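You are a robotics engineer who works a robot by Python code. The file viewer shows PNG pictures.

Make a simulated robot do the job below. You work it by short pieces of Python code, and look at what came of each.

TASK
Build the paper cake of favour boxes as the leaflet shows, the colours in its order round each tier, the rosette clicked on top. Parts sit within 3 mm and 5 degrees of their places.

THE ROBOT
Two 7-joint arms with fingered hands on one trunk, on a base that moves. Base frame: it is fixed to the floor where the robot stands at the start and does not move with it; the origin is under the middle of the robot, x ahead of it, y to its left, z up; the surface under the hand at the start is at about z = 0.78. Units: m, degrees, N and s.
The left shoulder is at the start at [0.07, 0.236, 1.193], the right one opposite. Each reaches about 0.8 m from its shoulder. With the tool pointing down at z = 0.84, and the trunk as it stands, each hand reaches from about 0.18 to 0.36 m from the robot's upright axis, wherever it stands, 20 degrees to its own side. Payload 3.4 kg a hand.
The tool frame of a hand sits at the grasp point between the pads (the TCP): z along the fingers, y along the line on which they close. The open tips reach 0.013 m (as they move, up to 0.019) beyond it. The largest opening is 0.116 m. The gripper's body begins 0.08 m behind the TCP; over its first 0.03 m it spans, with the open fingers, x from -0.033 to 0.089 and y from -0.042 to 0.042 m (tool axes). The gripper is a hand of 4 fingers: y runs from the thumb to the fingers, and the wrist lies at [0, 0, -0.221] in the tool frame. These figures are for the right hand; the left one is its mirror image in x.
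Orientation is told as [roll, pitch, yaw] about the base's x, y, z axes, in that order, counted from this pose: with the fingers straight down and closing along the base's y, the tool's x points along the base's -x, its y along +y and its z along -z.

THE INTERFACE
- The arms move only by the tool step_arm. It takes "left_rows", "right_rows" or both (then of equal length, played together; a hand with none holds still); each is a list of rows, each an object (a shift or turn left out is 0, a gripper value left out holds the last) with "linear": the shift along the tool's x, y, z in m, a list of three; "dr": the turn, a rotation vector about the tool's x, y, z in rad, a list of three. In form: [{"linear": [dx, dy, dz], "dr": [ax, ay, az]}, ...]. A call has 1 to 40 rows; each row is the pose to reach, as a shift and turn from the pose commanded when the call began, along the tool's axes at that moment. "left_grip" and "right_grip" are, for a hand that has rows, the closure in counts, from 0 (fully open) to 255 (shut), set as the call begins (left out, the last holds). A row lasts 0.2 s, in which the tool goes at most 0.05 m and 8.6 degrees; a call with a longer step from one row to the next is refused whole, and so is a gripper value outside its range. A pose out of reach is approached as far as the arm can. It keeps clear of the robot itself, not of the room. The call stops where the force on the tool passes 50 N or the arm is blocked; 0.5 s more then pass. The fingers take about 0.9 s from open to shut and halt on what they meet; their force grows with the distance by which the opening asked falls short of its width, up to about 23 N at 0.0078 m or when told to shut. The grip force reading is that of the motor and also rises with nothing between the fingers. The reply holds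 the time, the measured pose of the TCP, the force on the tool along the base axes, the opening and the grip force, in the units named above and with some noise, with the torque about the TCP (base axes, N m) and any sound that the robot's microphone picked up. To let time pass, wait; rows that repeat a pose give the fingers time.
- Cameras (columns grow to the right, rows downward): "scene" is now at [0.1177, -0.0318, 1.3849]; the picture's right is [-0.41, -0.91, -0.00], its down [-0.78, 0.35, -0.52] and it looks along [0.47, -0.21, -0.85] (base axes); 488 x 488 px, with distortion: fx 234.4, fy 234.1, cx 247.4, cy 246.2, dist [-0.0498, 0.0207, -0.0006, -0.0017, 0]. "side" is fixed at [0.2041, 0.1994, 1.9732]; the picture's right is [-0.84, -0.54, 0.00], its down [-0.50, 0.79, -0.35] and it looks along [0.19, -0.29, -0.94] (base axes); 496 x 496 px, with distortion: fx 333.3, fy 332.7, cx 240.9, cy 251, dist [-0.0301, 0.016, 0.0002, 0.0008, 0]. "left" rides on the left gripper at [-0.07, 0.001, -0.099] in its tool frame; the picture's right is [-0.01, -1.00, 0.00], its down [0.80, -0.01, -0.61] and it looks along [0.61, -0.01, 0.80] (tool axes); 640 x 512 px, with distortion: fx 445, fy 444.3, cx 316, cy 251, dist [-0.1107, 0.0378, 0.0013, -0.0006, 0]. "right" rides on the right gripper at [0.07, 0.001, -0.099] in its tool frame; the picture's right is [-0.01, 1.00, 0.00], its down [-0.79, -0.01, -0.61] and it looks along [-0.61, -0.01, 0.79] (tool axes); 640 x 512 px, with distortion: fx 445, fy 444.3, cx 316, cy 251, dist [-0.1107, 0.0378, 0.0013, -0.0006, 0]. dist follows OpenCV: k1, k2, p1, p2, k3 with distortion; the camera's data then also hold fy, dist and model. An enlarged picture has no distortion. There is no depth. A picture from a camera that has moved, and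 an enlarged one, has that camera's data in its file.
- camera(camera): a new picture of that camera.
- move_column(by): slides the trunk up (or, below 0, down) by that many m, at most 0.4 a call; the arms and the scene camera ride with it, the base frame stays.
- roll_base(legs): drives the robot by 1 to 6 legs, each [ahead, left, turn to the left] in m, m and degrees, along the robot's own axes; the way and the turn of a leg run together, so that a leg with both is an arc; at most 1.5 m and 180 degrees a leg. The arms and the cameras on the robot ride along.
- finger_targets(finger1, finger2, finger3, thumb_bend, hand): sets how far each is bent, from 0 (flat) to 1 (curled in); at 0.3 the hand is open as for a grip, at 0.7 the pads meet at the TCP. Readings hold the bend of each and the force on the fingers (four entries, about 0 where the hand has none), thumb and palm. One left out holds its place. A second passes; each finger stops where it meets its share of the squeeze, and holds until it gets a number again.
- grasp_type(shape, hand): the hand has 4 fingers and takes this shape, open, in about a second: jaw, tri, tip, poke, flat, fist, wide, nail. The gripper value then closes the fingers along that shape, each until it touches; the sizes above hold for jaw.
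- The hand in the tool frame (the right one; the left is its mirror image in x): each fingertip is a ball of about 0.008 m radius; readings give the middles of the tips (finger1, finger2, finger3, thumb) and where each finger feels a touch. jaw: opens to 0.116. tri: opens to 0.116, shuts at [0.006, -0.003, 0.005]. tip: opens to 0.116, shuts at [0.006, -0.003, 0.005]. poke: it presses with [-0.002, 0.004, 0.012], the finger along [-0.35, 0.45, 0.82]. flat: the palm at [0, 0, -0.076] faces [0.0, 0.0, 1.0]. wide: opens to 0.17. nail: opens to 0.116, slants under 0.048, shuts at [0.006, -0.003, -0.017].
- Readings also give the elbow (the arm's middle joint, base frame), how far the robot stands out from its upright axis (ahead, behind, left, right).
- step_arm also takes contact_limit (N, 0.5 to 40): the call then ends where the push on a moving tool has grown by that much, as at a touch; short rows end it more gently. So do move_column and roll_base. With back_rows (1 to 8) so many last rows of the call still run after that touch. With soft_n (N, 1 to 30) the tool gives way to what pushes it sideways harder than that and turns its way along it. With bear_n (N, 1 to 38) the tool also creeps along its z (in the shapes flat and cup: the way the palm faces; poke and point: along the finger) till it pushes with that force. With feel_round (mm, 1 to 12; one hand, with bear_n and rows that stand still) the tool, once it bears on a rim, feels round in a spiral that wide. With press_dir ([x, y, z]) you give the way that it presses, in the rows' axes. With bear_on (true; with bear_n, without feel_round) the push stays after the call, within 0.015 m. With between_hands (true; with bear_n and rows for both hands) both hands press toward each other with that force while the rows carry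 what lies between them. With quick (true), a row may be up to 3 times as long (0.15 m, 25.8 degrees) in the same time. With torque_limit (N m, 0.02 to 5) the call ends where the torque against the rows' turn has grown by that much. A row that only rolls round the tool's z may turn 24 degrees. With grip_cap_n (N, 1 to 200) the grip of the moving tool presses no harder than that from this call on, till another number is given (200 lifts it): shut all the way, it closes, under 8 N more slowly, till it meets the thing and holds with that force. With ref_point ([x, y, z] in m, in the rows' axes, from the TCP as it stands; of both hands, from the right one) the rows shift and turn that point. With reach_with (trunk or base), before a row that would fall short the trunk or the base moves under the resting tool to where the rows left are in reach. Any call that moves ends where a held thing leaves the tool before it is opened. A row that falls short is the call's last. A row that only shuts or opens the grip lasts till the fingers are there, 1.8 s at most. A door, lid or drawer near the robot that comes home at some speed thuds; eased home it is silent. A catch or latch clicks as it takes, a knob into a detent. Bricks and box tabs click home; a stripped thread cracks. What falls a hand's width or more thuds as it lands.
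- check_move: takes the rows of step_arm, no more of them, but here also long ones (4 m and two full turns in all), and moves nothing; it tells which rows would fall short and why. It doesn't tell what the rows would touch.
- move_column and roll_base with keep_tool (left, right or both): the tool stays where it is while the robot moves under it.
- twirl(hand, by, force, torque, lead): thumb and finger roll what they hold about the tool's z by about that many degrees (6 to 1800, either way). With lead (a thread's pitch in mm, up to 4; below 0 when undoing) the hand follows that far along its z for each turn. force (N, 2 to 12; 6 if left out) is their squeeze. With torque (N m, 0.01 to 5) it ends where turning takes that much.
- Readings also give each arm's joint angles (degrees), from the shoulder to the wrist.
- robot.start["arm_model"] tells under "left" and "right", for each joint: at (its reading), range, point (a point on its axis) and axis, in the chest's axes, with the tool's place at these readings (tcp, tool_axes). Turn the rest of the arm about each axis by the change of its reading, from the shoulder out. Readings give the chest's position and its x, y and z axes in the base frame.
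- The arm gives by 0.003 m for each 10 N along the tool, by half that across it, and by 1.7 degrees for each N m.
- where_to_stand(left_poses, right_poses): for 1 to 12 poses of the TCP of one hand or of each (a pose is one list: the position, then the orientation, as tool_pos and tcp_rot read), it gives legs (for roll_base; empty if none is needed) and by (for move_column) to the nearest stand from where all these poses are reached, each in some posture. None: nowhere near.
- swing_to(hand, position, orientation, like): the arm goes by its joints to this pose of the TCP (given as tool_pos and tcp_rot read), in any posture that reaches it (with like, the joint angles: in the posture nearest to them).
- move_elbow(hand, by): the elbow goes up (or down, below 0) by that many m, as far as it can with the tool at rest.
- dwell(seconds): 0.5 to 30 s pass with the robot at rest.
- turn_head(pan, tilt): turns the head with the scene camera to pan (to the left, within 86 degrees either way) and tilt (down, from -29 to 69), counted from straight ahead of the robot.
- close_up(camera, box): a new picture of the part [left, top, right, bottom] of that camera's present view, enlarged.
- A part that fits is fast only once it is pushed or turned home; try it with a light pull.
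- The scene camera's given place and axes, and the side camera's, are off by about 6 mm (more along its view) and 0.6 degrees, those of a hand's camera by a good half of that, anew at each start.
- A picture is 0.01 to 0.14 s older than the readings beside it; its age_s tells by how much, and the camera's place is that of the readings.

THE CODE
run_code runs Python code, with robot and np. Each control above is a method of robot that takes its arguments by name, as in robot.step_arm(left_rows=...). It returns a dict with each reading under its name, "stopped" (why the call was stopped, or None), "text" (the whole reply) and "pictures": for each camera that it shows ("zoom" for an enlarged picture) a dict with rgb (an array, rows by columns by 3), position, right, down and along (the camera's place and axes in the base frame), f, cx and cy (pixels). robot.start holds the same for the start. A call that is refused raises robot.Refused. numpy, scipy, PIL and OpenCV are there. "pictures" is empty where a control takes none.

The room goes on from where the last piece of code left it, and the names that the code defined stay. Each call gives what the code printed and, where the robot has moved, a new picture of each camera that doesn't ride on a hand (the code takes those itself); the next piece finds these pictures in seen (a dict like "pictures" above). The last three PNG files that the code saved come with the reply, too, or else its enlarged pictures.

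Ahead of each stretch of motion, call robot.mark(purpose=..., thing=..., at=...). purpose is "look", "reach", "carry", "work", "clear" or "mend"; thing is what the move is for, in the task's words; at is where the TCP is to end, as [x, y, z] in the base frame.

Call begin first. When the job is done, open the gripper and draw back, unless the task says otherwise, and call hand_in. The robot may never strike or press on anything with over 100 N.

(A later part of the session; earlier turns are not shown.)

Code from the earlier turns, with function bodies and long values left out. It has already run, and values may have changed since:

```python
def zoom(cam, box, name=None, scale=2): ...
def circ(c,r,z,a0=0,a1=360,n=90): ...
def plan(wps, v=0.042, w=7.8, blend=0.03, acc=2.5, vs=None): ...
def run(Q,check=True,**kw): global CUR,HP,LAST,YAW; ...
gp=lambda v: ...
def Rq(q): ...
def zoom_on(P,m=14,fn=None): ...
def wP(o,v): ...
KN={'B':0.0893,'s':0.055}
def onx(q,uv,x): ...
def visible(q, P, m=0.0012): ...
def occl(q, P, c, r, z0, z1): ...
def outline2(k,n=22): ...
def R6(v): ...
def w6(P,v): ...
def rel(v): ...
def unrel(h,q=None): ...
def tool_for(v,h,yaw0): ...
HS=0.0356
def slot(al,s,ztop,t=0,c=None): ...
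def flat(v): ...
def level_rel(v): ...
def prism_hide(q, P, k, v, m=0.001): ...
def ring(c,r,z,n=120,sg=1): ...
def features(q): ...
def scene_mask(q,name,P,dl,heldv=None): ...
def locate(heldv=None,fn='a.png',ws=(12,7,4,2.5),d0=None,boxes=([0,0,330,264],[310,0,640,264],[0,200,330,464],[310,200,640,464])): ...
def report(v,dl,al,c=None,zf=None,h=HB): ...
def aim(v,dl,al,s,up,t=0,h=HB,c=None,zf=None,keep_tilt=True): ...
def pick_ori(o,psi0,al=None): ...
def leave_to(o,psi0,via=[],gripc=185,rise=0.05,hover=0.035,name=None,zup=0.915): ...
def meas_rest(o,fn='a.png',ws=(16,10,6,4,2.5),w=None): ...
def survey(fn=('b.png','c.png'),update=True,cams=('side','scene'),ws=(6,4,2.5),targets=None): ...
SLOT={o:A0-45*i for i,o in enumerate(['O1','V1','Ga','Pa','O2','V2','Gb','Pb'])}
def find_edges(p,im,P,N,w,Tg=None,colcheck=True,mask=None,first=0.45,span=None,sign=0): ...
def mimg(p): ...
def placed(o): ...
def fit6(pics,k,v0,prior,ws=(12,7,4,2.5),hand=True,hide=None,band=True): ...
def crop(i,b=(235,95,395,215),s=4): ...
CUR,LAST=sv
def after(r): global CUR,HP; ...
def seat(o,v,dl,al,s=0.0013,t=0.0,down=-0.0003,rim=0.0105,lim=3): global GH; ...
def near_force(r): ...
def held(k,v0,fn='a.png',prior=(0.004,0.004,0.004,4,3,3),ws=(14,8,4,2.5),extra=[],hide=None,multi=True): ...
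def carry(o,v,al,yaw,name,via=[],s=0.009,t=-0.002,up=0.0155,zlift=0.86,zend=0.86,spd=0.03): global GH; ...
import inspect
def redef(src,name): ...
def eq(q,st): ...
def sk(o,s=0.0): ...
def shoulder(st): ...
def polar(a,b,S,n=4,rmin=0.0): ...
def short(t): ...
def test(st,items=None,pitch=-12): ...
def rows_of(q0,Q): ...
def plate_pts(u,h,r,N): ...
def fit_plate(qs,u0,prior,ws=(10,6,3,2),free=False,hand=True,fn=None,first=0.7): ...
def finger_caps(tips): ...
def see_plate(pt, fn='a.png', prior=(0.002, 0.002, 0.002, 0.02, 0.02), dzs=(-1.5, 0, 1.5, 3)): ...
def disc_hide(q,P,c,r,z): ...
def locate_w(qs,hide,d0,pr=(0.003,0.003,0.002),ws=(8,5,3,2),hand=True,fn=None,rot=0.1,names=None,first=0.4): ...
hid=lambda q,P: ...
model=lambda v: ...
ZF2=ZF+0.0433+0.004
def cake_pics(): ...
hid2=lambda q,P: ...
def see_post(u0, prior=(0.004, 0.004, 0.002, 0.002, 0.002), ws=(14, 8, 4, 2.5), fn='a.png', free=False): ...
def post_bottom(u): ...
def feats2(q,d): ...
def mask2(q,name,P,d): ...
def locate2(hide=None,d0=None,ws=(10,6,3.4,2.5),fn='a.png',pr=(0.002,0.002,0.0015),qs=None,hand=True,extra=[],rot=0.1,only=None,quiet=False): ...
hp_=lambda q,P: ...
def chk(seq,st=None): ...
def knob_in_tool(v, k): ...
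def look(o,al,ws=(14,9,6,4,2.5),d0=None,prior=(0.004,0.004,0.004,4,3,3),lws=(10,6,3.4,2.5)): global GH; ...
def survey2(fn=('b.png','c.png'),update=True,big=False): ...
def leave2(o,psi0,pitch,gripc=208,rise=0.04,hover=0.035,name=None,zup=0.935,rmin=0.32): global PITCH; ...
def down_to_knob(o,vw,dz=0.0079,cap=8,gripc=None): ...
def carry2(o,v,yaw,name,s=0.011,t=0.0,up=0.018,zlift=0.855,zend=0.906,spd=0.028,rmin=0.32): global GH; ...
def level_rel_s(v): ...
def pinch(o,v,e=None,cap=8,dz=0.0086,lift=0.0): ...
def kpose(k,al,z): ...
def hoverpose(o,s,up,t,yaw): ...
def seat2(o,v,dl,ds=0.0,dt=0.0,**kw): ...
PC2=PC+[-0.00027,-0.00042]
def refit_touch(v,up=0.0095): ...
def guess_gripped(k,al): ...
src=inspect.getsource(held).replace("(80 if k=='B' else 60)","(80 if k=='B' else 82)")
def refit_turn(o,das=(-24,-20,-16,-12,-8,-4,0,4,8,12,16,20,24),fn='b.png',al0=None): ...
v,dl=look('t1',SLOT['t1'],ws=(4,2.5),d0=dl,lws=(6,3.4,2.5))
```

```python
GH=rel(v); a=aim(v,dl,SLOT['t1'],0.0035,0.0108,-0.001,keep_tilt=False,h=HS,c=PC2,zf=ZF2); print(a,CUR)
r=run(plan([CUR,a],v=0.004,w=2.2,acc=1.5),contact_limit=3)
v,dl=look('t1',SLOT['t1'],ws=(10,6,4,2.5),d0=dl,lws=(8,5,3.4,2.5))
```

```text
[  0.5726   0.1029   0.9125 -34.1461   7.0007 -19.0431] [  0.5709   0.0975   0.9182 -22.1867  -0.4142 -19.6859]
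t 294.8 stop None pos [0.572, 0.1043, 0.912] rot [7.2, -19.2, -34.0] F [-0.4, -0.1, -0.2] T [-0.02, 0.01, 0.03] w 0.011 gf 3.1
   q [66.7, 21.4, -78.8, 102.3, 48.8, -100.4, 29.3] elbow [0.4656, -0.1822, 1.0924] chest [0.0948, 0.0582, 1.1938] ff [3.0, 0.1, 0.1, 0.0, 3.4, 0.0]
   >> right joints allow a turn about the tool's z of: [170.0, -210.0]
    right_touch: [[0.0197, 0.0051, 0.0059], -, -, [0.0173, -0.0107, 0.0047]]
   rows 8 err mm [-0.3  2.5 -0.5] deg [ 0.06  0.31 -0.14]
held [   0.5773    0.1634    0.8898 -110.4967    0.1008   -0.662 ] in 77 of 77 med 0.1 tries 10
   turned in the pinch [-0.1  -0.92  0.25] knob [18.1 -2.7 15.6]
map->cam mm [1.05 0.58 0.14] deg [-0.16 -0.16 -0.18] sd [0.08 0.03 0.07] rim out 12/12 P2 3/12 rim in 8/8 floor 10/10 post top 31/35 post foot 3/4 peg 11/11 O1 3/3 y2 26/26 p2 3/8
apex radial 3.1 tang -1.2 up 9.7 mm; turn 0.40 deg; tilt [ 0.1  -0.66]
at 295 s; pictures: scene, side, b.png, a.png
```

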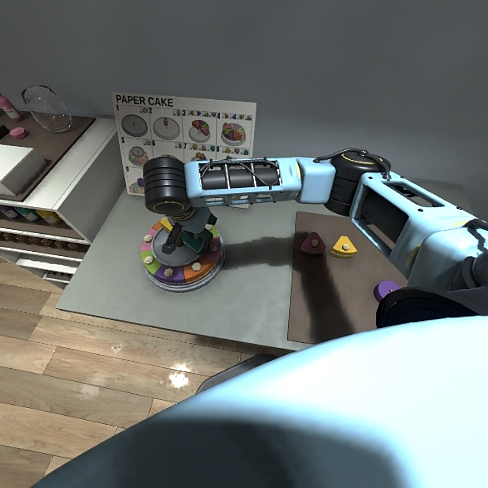

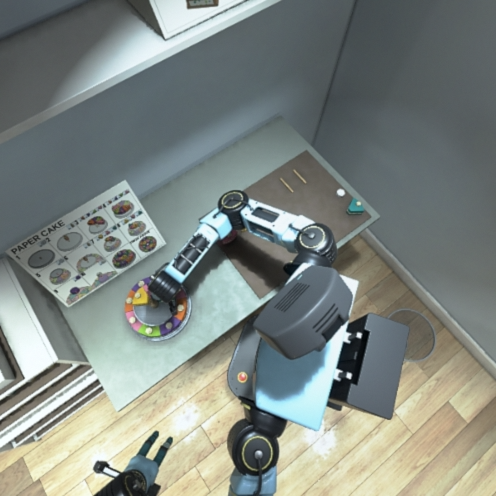

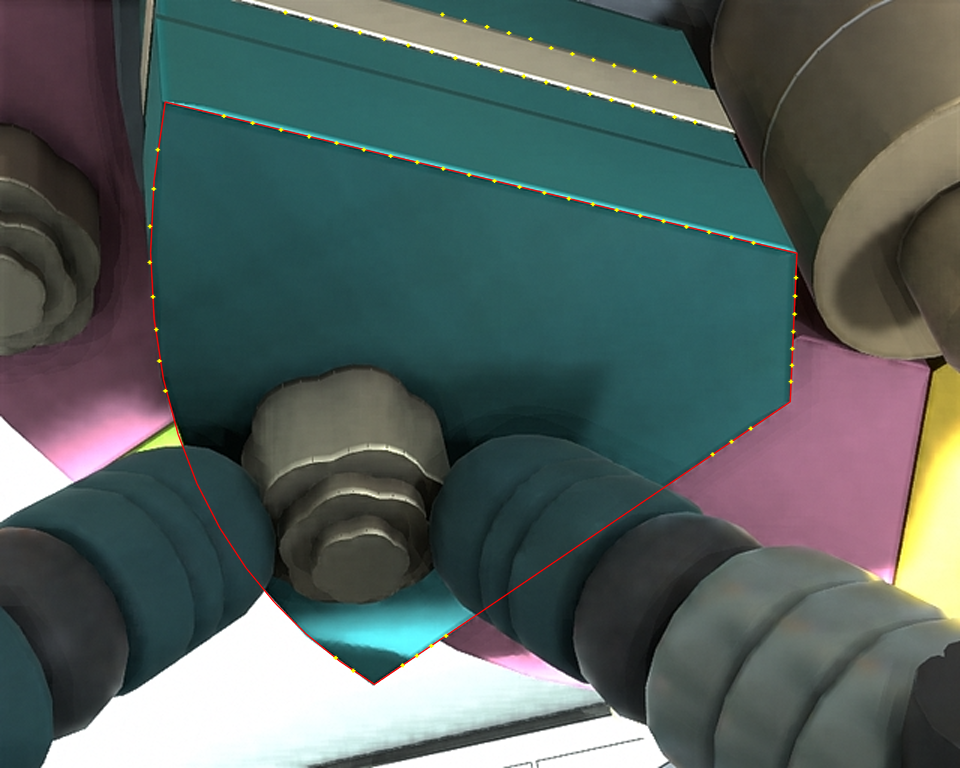

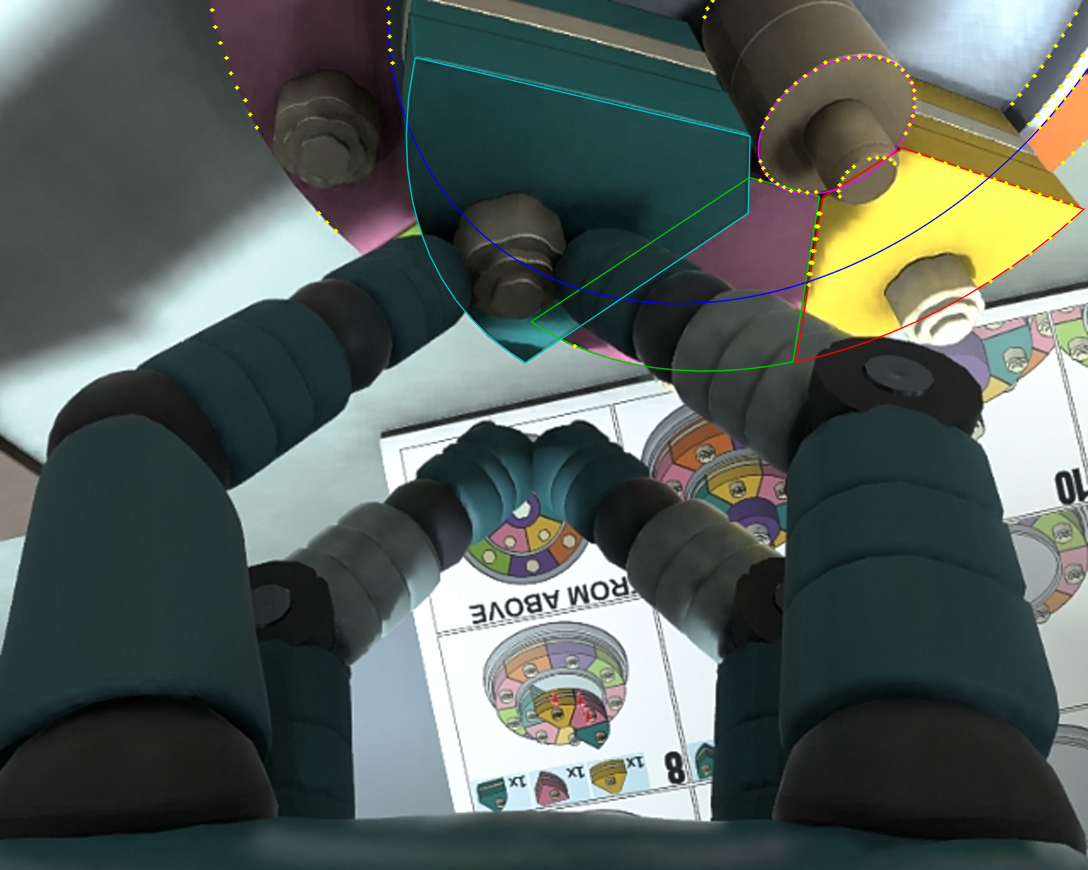

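```python
v,dl=seat('t1',v,dl,SLOT['t1']-0.4,s=0.001,t=-0.0001,down=-0.0005,rim=0.0092)
```

```text
t 296.9 stop None pos [0.5721, 0.1067, 0.9009] rot [7.8, -19.0, -34.8] F [-0.1, 0.2, -0.2] T [0.01, 0.02, -0.03] w 0.0109 gf 3.6
   q [65.6, 21.4, -79.3, 101.8, 47.6, -99.1, 30.0] elbow [0.4637, -0.1772, 1.0896] chest [0.0948, 0.0583, 1.1938] ff [2.7, 0.0, 0.0, 0.1, 2.9, 0.0]
   >> right joints allow a turn about the tool's z of: [180.0, -210.0]
    right_touch: [[0.02, 0.0062, 0.0072], -, -, [0.0175, -0.0114, 0.0053]]
   rows 7 err mm [-1.3 -1.6  0. ] deg [ 0.29 -0.22  0.01]
held [   0.5772    0.1634    0.8797 -110.7513   -0.3619    0.2551] in 74 of 75 med 0.23 tries 1
   turned in the pinch [-0.3   0.45  0.33] knob [18.1 -2.7 15.8]
map->cam mm [ 0.71 -0.93 -0.44] deg [ 0.13 -0.22 -0.01] sd [0.06 0.03 0.06] rim out 15/15 P2 2/3 rim in 6/6 floor 8/8 post top 35/37 post foot 6/7 peg 11/11 y2 9/16 p2 15/19
apex radial 1.7 tang -1.5 up 0.2 mm; turn 0.55 deg; tilt [-0.36  0.26]
at 297 s; pictures: scene, side, b.png, a.png
```

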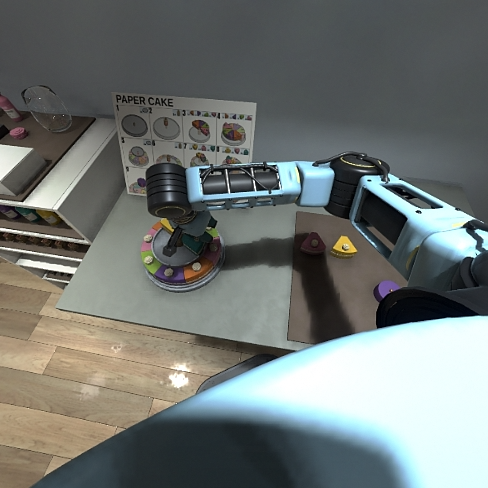

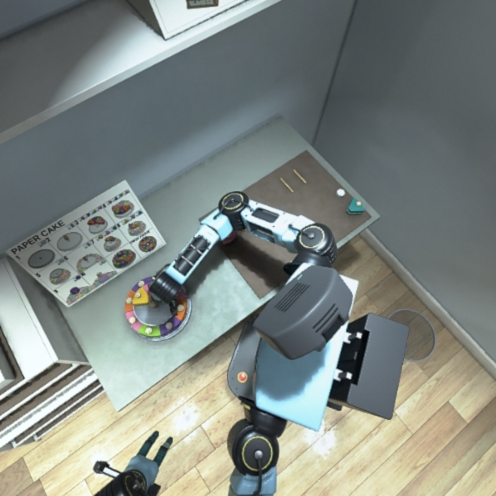

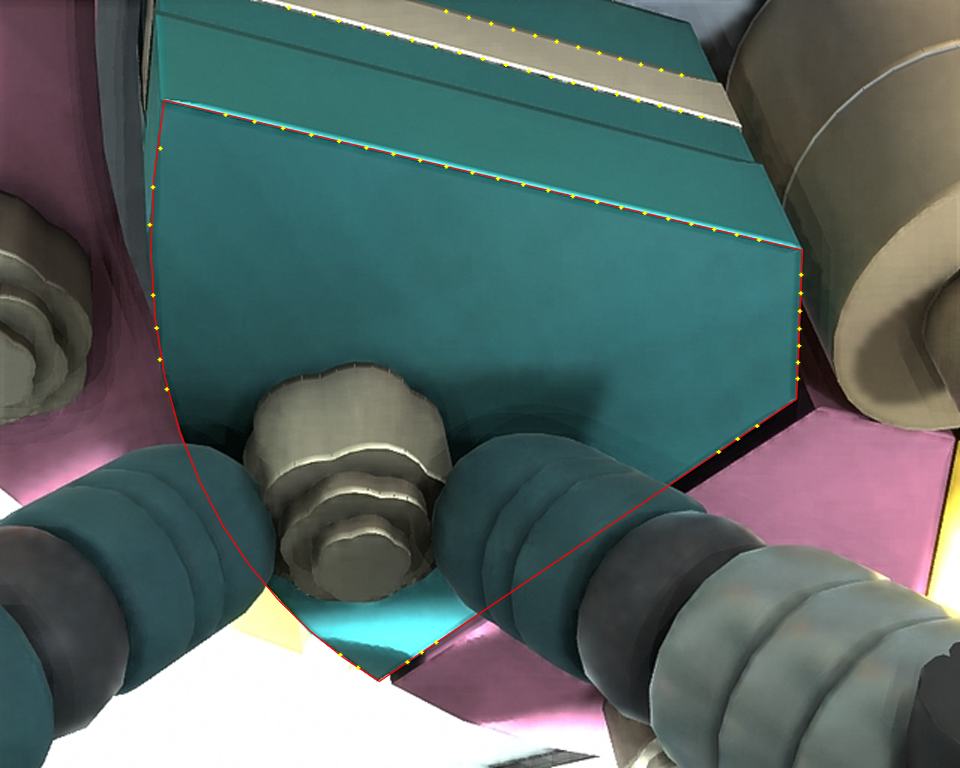

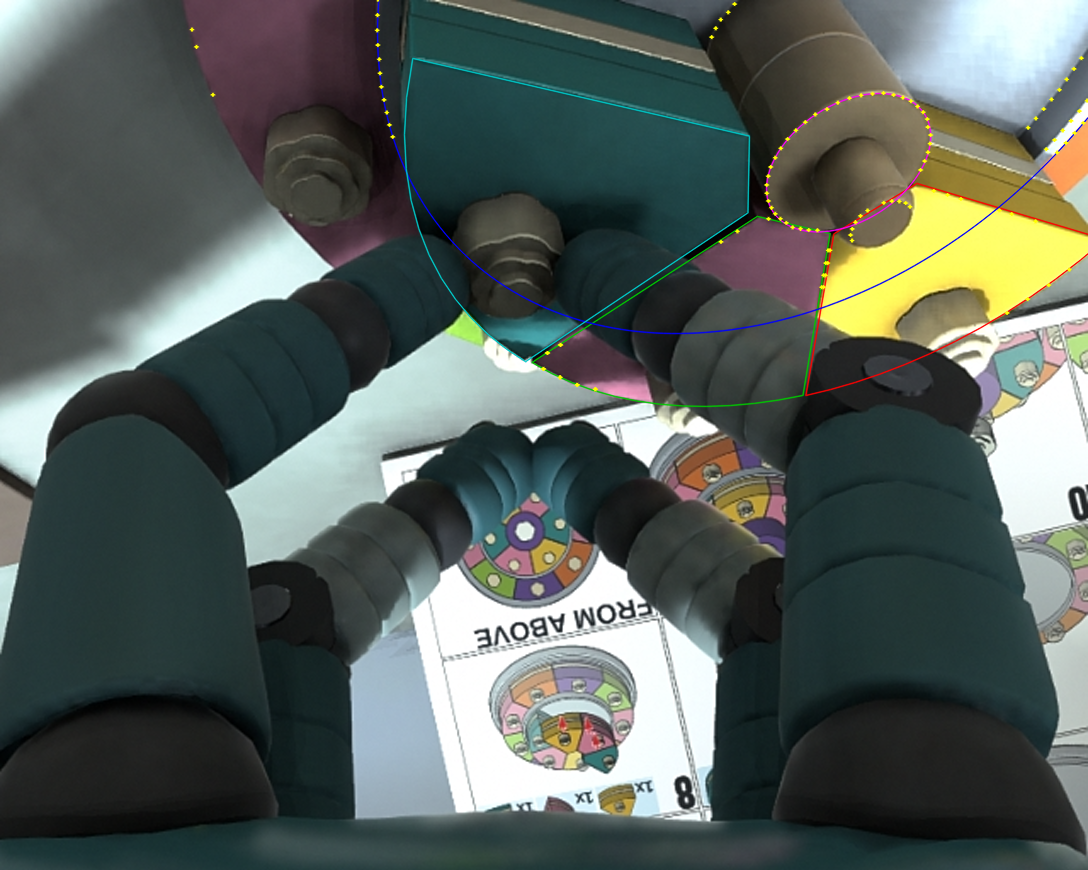

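```python
GH=rel(v); a=aim(v,dl,SLOT['t1']-0.1,0.0012,0.0001,-0.0002,keep_tilt=True,h=HS,c=PC2,zf=ZF2); print(np.round((a-CUR)*[1000,1000,1000,1,1,1],2))
r=run(plan([CUR,a],v=0.001,w=1,acc=1),contact_limit=3)
v,dl=look('t1',SLOT['t1'],ws=(5,3,2),d0=dl,prior=(0.001,0.001,0.001,1,0.5,0.5),lws=(8,5,3.4,2.5))
```

```text
[ 1.16  0.05 -0.12 -0.25 -0.    0.  ]
t 298.1 stop None pos [0.5737, 0.1074, 0.902] rot [7.7, -19.0, -35.4] F [-0.9, 0.2, 1.0] T [-0.03, 0.02, 0.01] w 0.0109 gf 3.3
   q [65.7, 21.1, -79.2, 101.2, 47.7, -99.3, 30.1] elbow [0.4653, -0.1792, 1.0878] chest [0.0947, 0.0582, 1.1938] ff [2.9, 0.0, 0.0, 0.0, 3.3, 0.0]
   >> right joints allow a turn about the tool's z of: [180.0, -210.0]
    right_touch: [[0.018, 0.0052, 0.0067], -, -, [0.0183, -0.0112, 0.0047]]
   rows 3 err mm [-0.6  0.7  0.4] deg [-0.28 -0.11  0.04]
held [   0.5776    0.1642    0.8801 -110.7928   -0.8989    0.3641] in 72 of 73 med 0.26 tries 10
   turned in the pinch [-0.48  0.19  0.52] knob [18.2 -2.9 15.7]
map->cam mm [ 0.77 -0.41 -0.05] deg [ 0.23 -0.09 -0.18] sd [0.07 0.03 0.06] rim out 15/15 P2 0/5 p2 19/23 rim in 5/5 floor 8/8 post top 33/37 post foot 5/5 peg 11/11 y2 23/23
apex radial 1.4 tang -1.3 up 0.3 mm; turn 0.11 deg; tilt [-0.9   0.36]
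at 298 s; pictures: scene, side, b.png, a.png
```

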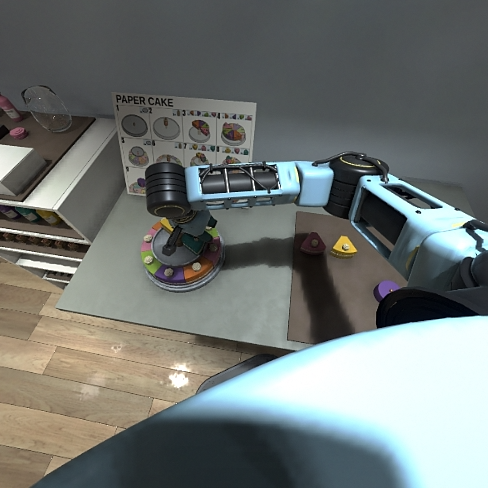

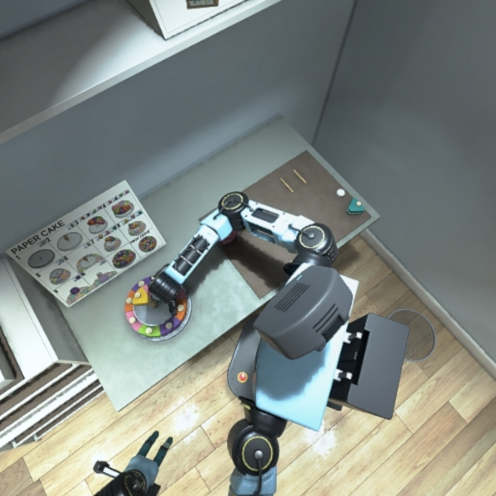

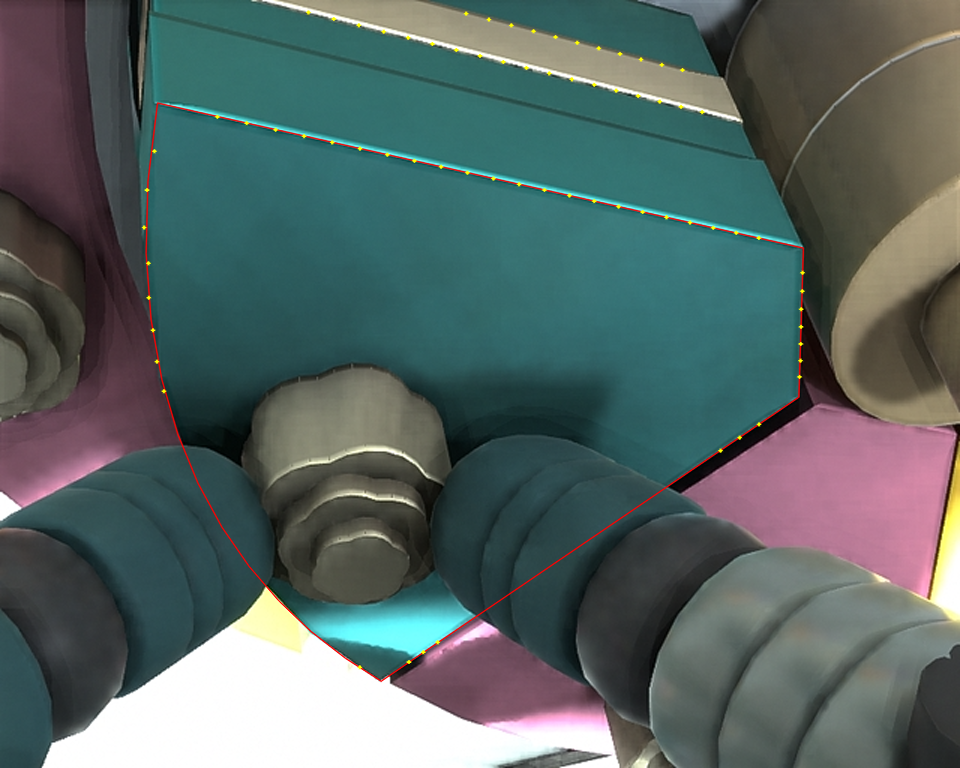

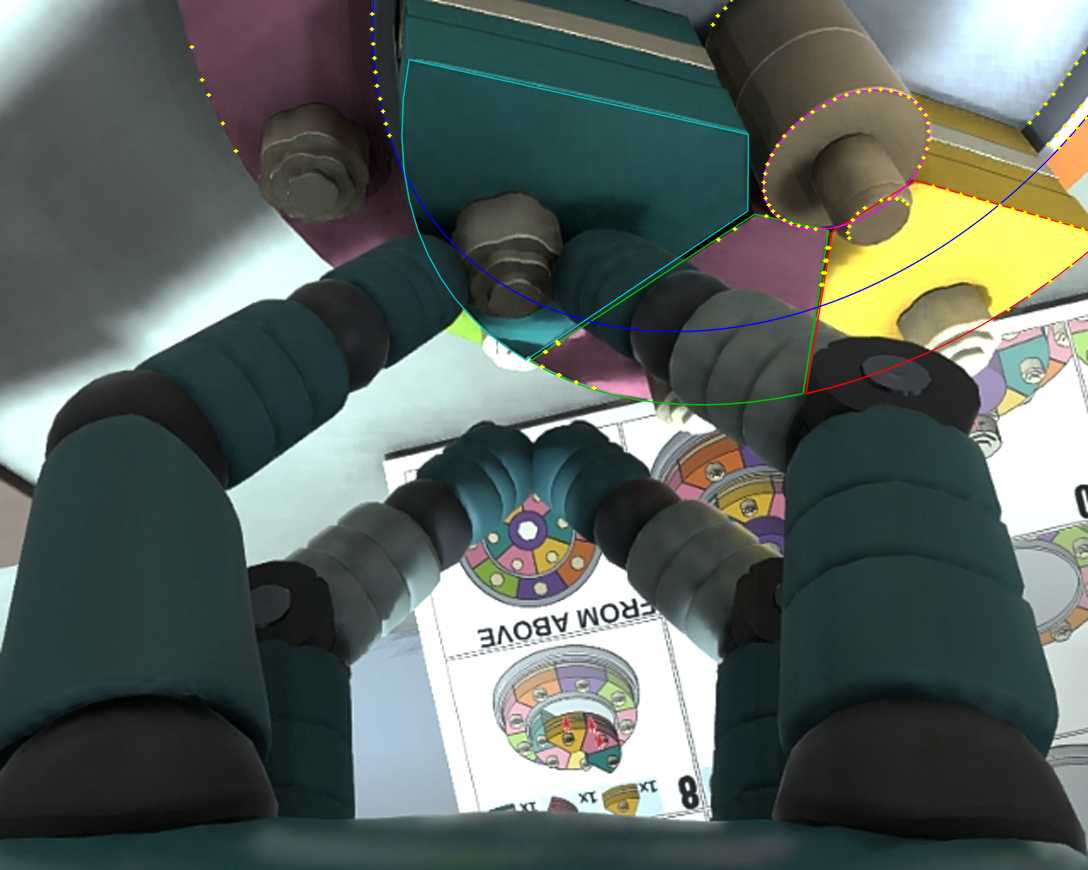

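```python
placed('t1'); PIN=np.array([0.0192,-0.0002,0.0043])
r=leave2('y1',69,-3,gripc=214,name='small yellow wedge',zup=0.942)
vw=meas_rest('y1'); _=survey2(fn=('b.png','c.png'))
```

```text
t 304.0 stop None pos [0.4883, -0.2549, 0.8607] rot [0.0, -3.4, 68.8] F [0.2, -0.8, -0.4] T [0.03, 0.02, 0.02] w 0.0269 gf 0.0
   q [54.2, 98.8, -79.5, 125.9, 80.8, -63.9, -117.8] elbow [0.258, -0.429, 1.2099] chest [0.0936, 0.0564, 1.1947] ff [0.0, 0.1, 0.0, 0.0, 0.0, 0.1]
   >> right joints allow a turn about the tool's z of: [290.0, -50.0]
   rows 20 err mm [ 3.   0.8 -2.8] deg [-0.02 -0.03 -0.27]
held [  0.5321  -0.2926   0.8245 158.8557   0.2204   0.1281] in 94 of 98 med 0.2 tries 1
   from map mm [ 1.3 -0.1  0.4] deg 0.02
side cake shift [-0.22  0.27] small plate - PC [-0.16 -0.35]
   y2 radial 0.8 tang 0.4 (knob -0.3) turn -0.69 in 105 of 105
   p2 radial 0.1 tang 0.0 (knob -0.7) turn -0.71 in 61 of 62
   t1 radial 1.0 tang -1.4 (knob -1.3) turn 0.09 in 124 of 125
scene cake shift [0.32 0.18] small plate - PC [-0.25 -0.5 ]
   y2 radial 0.9 tang 0.5 (knob -0.3) turn -0.83 in 92 of 92
   p2 radial 0.0 tang 0.3 (knob -0.6) turn -1.02 in 57 of 59
   t1 radial 0.9 tang -1.4 (knob -1.3) turn 0.14 in 151 of 151
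at 304 s; pictures: scene, side, a.png, b.png, c.png
```

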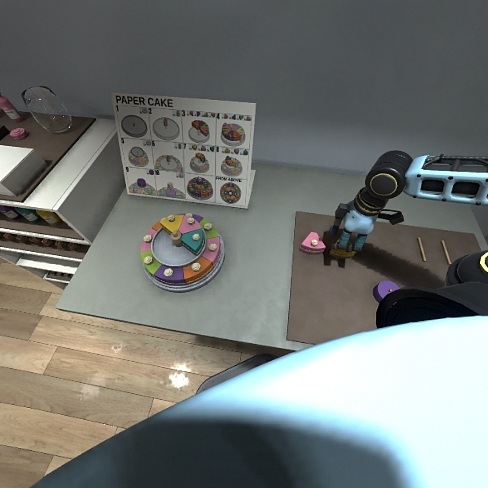

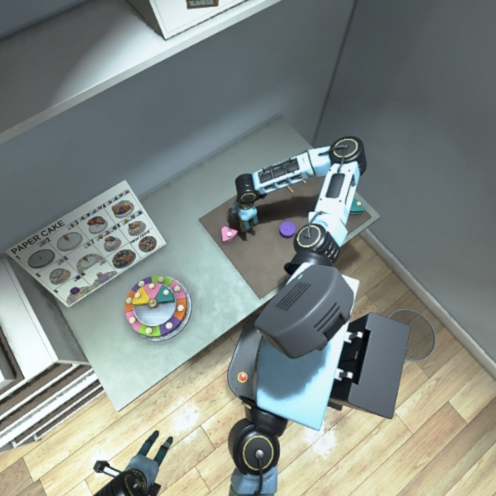

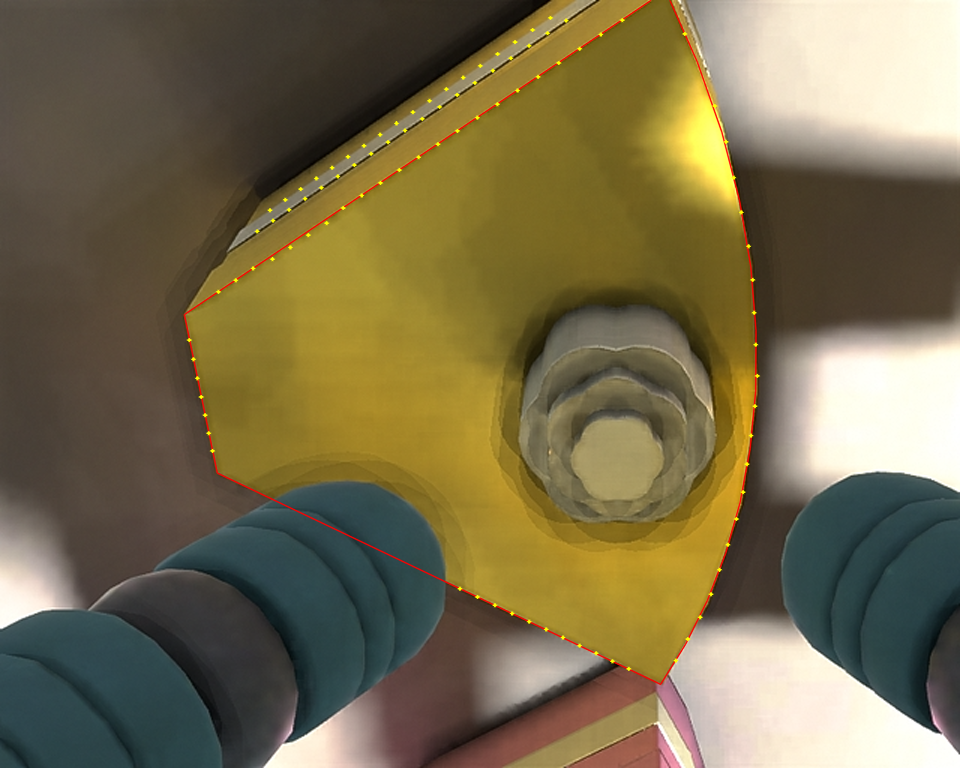

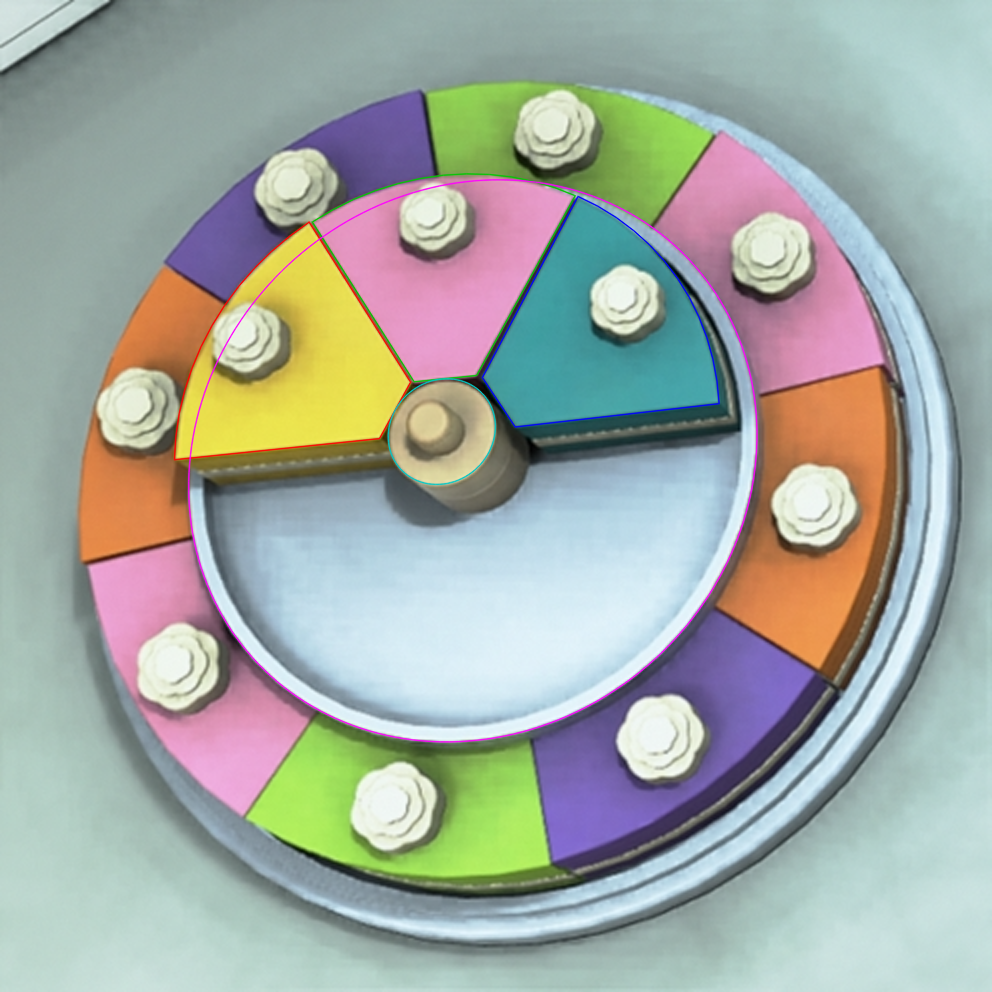

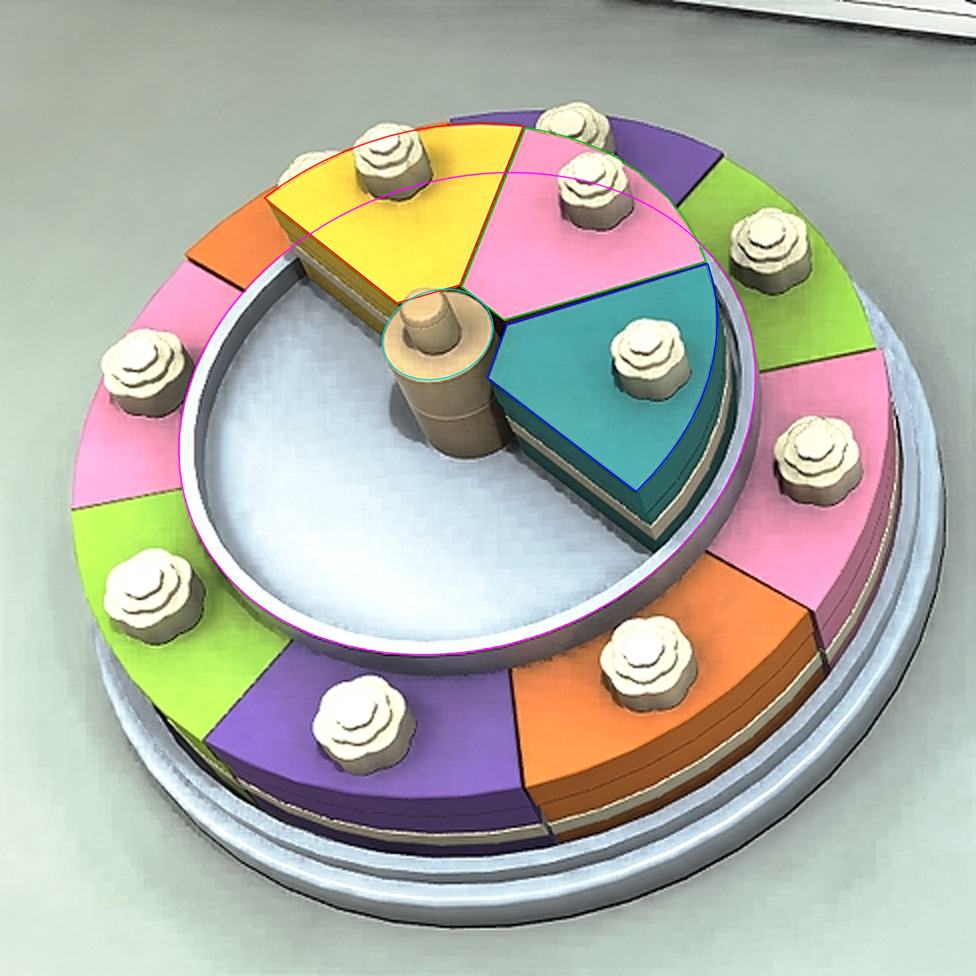

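```python
v,e=down_to_knob('y1',vw,dz=0.0098,cap=7); print(LAST['right_fingertips'])
```

```text
t 305.1 stop None pos [0.487, -0.2548, 0.84] rot [0.0, -2.8, 68.7] F [-0.6, -0.6, 0.3] T [-0.05, 0.01, -0.02] w 0.0269 gf 0.1
   q [52.1, 96.8, -81.2, 124.3, 77.8, -61.4, -116.5] elbow [0.2661, -0.4279, 1.1999] chest [0.0936, 0.0563, 1.1947] ff [0.0, 0.0, 0.0, 0.1, 0.0, 0.0]
   >> right joints allow a turn about the tool's z of: [290.0, -50.0]
   rows 4 err mm [-2.1 -0.6  0.2] deg [-0.15 -0.03  0.2 ]
held [  0.5303  -0.2935   0.8242 158.7697   0.2839   0.1588] in 98 of 103 med 0.11 tries 1
   tips from knob foot mm (across, along, up) [ 0.1  0.4 10.4]
[[0.0188, 0.021, 0.0055], [-0.0195, 0.0219, 0.0033], [-0.0186, -0.0212, 0.0037], [0.0176, -0.023, 0.0055]]
at 305 s; pictures: scene, side, a.png
```

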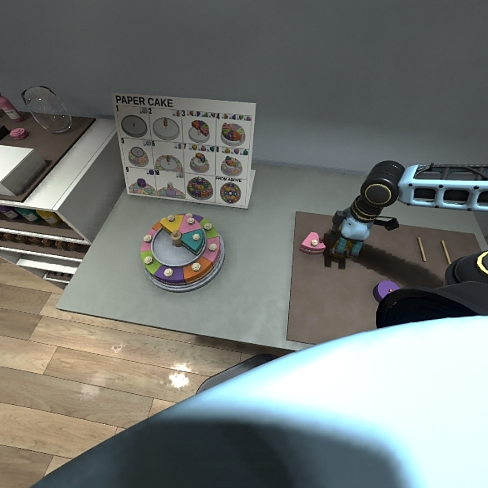

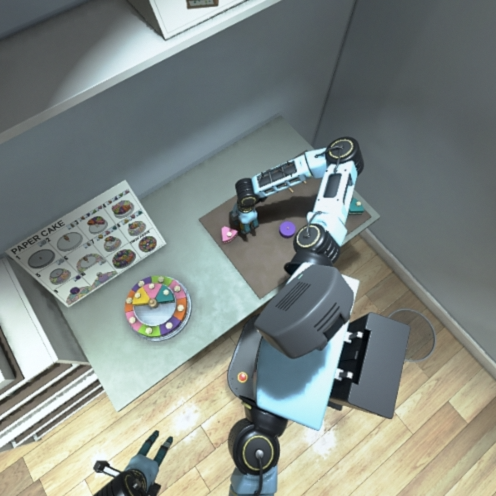

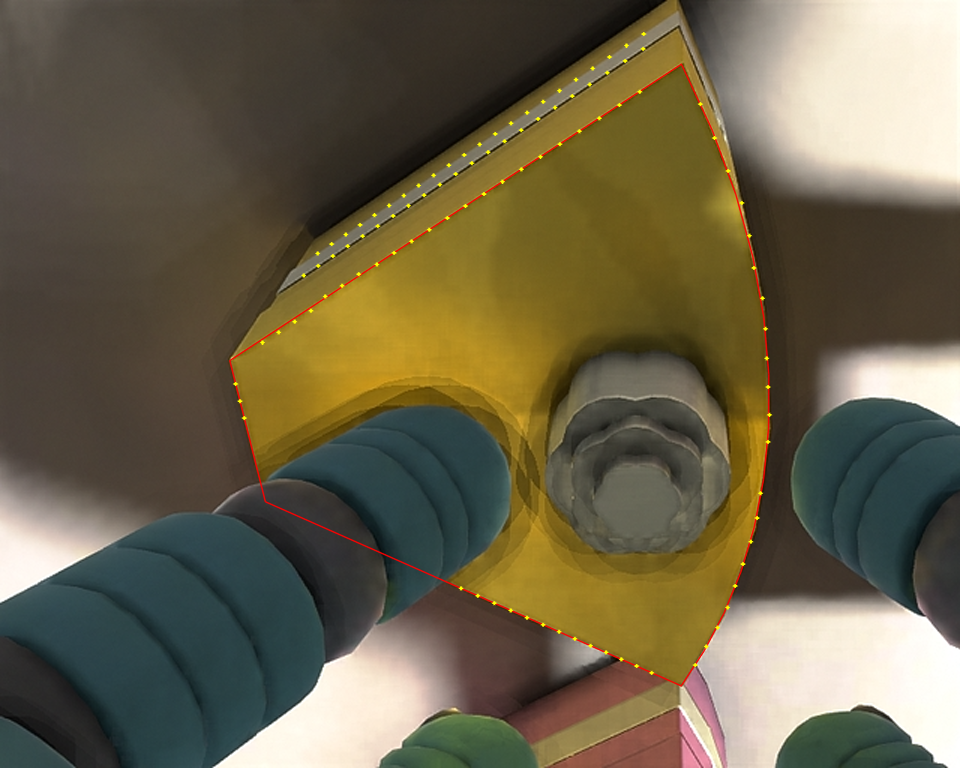

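```python
v,r=pinch('y1',v,e+[0.0002,0,0],cap=7,dz=0.0083)
```

```text
t 306.3 stop None pos [0.4875, -0.2575, 0.8389] rot [-0.1, -2.7, 68.7] F [0.1, -0.2, 2.0] T [-0.07, 0.0, -0.01] w 0.0129 gf 0.1
   q [52.0, 96.5, -81.3, 124.0, 77.5, -61.2, -116.5] elbow [0.266, -0.4317, 1.1996] chest [0.0935, 0.0566, 1.1947] ff [0.5, 0.1, 0.1, 0.1, 3.6, 0.1]
   >> right joints allow a turn about the tool's z of: [290.0, -50.0]
    right_touch: [[0.0191, 0.0089, 0.0052], -, -, [0.0223, -0.0137, 0.0112]]
t 307.1 stop None pos [0.4871, -0.2574, 0.8385] rot [-0.1, -2.8, 68.7] F [0.3, -1.3, 1.9] T [-0.05, -0.05, -0.03] w 0.0113 gf 6.9
   q [51.9, 96.5, -81.3, 124.0, 77.5, -61.2, -116.4] elbow [0.266, -0.4317, 1.1996] chest [0.0935, 0.0565, 1.1947] ff [5.4, 0.0, 0.0, 0.1, 6.9, 0.0]
   >> right joints allow a turn about the tool's z of: [290.0, -50.0]
    right_touch: [[0.0188, 0.0095, 0.0042], -, -, [0.0203, -0.011, 0.0057]]
   tips [[0.0189, 0.0139, 0.0043], [-0.0197, 0.0055, 0.004], [-0.0191, -0.0054, 0.0023], [0.0188, -0.0153, 0.0042]]
held [  0.5314  -0.2935   0.8245 158.8914   0.2797   0.1485] in 90 of 95 med 0.1 tries 1
knob in tool [19.4  0.7 12.6] 5.4
at 307 s; pictures: scene, side, a.png
```

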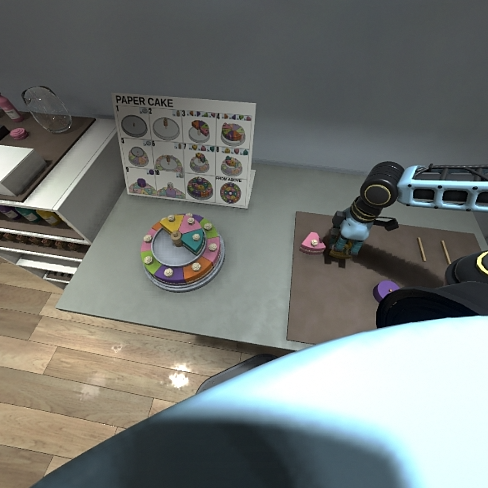

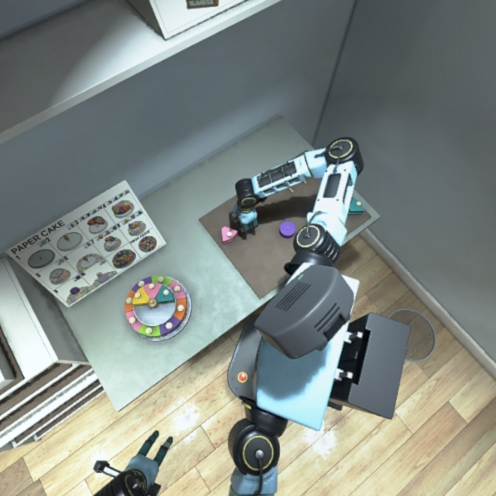

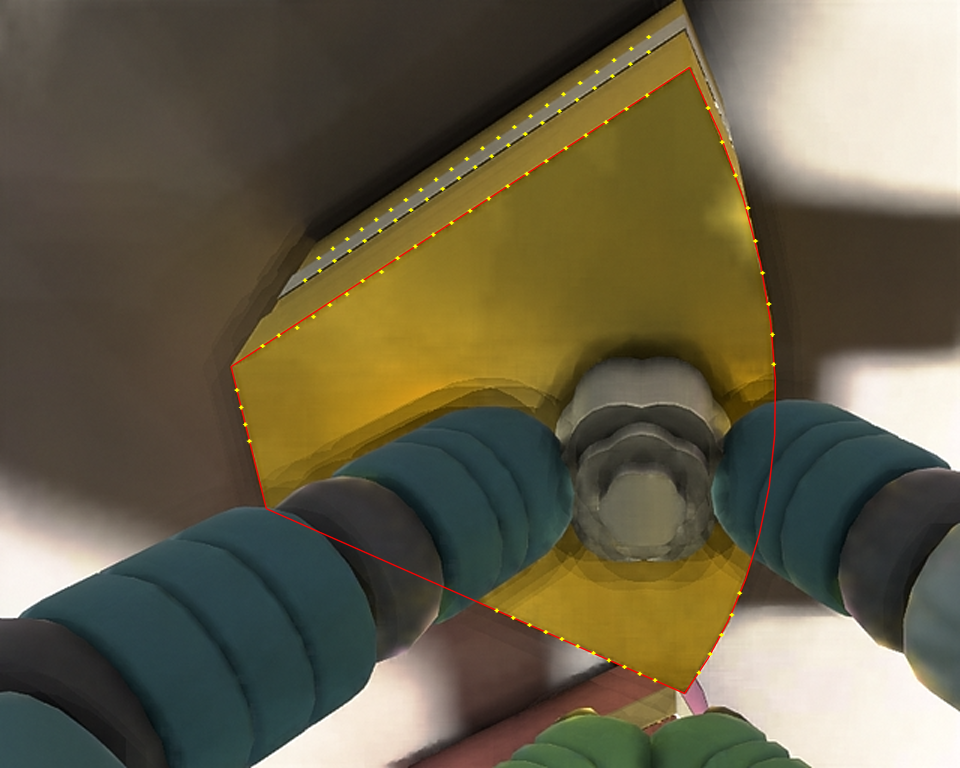

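```python
v,dl=carry2('y1',v,99,'small yellow wedge',s=0.013,t=-0.003,up=0.018,zlift=0.856,zend=0.906,spd=0.028,rmin=0.3)
```

```text
rows 25
t 313.4 stop None pos [0.5065, 0.177, 0.9131] rot [-0.4, -2.8, 99.1] F [-0.8, 0.0, -1.2] T [-0.02, 0.01, 0.0] w 0.0113 gf 3.6
   q [71.8, 12.8, -80.5, 91.9, 72.4, -92.7, -100.5] elbow [0.4716, -0.1392, 1.1128] chest [0.0944, 0.0598, 1.1945] ff [2.5, 0.0, 0.0, 0.1, 2.6, 0.1]
   >> right joints allow a turn about the tool's z of: [280.0, -70.0]
    right_touch: [[0.0195, 0.0088, 0.0048], -, -, [0.0203, -0.009, 0.0057]]
   rows 25 err mm [-2.6 -0.2  2.4] deg [ 0.08 -0.38 -0.09]
held [   0.5644    0.1639    0.901  -172.7363   -0.9559    2.4571] in 95 of 95 med 0.08 tries 1
   turned in the pinch [-0.82  2.09 -1.88] knob [19.5  0.8 13.2]
map->cam mm [ 1.97 -1.02 -0.26] deg [0.06 0.01 0.03] sd [0.04 0.06 0.09] rim out 8/8 rim in 9/9 floor 11/11 post top 26/37 post foot 6/6 peg 9/13 O1 3/4 P1 2/5 y2 12/12 p2 2/9 t1 24/24 O2 14/14 V2 6/6
apex radial 16.0 tang -2.1 up 21.4 mm; turn -1.84 deg; tilt [-0.96  2.46]
at 313 s; pictures: scene, side, b.png, a.png
```

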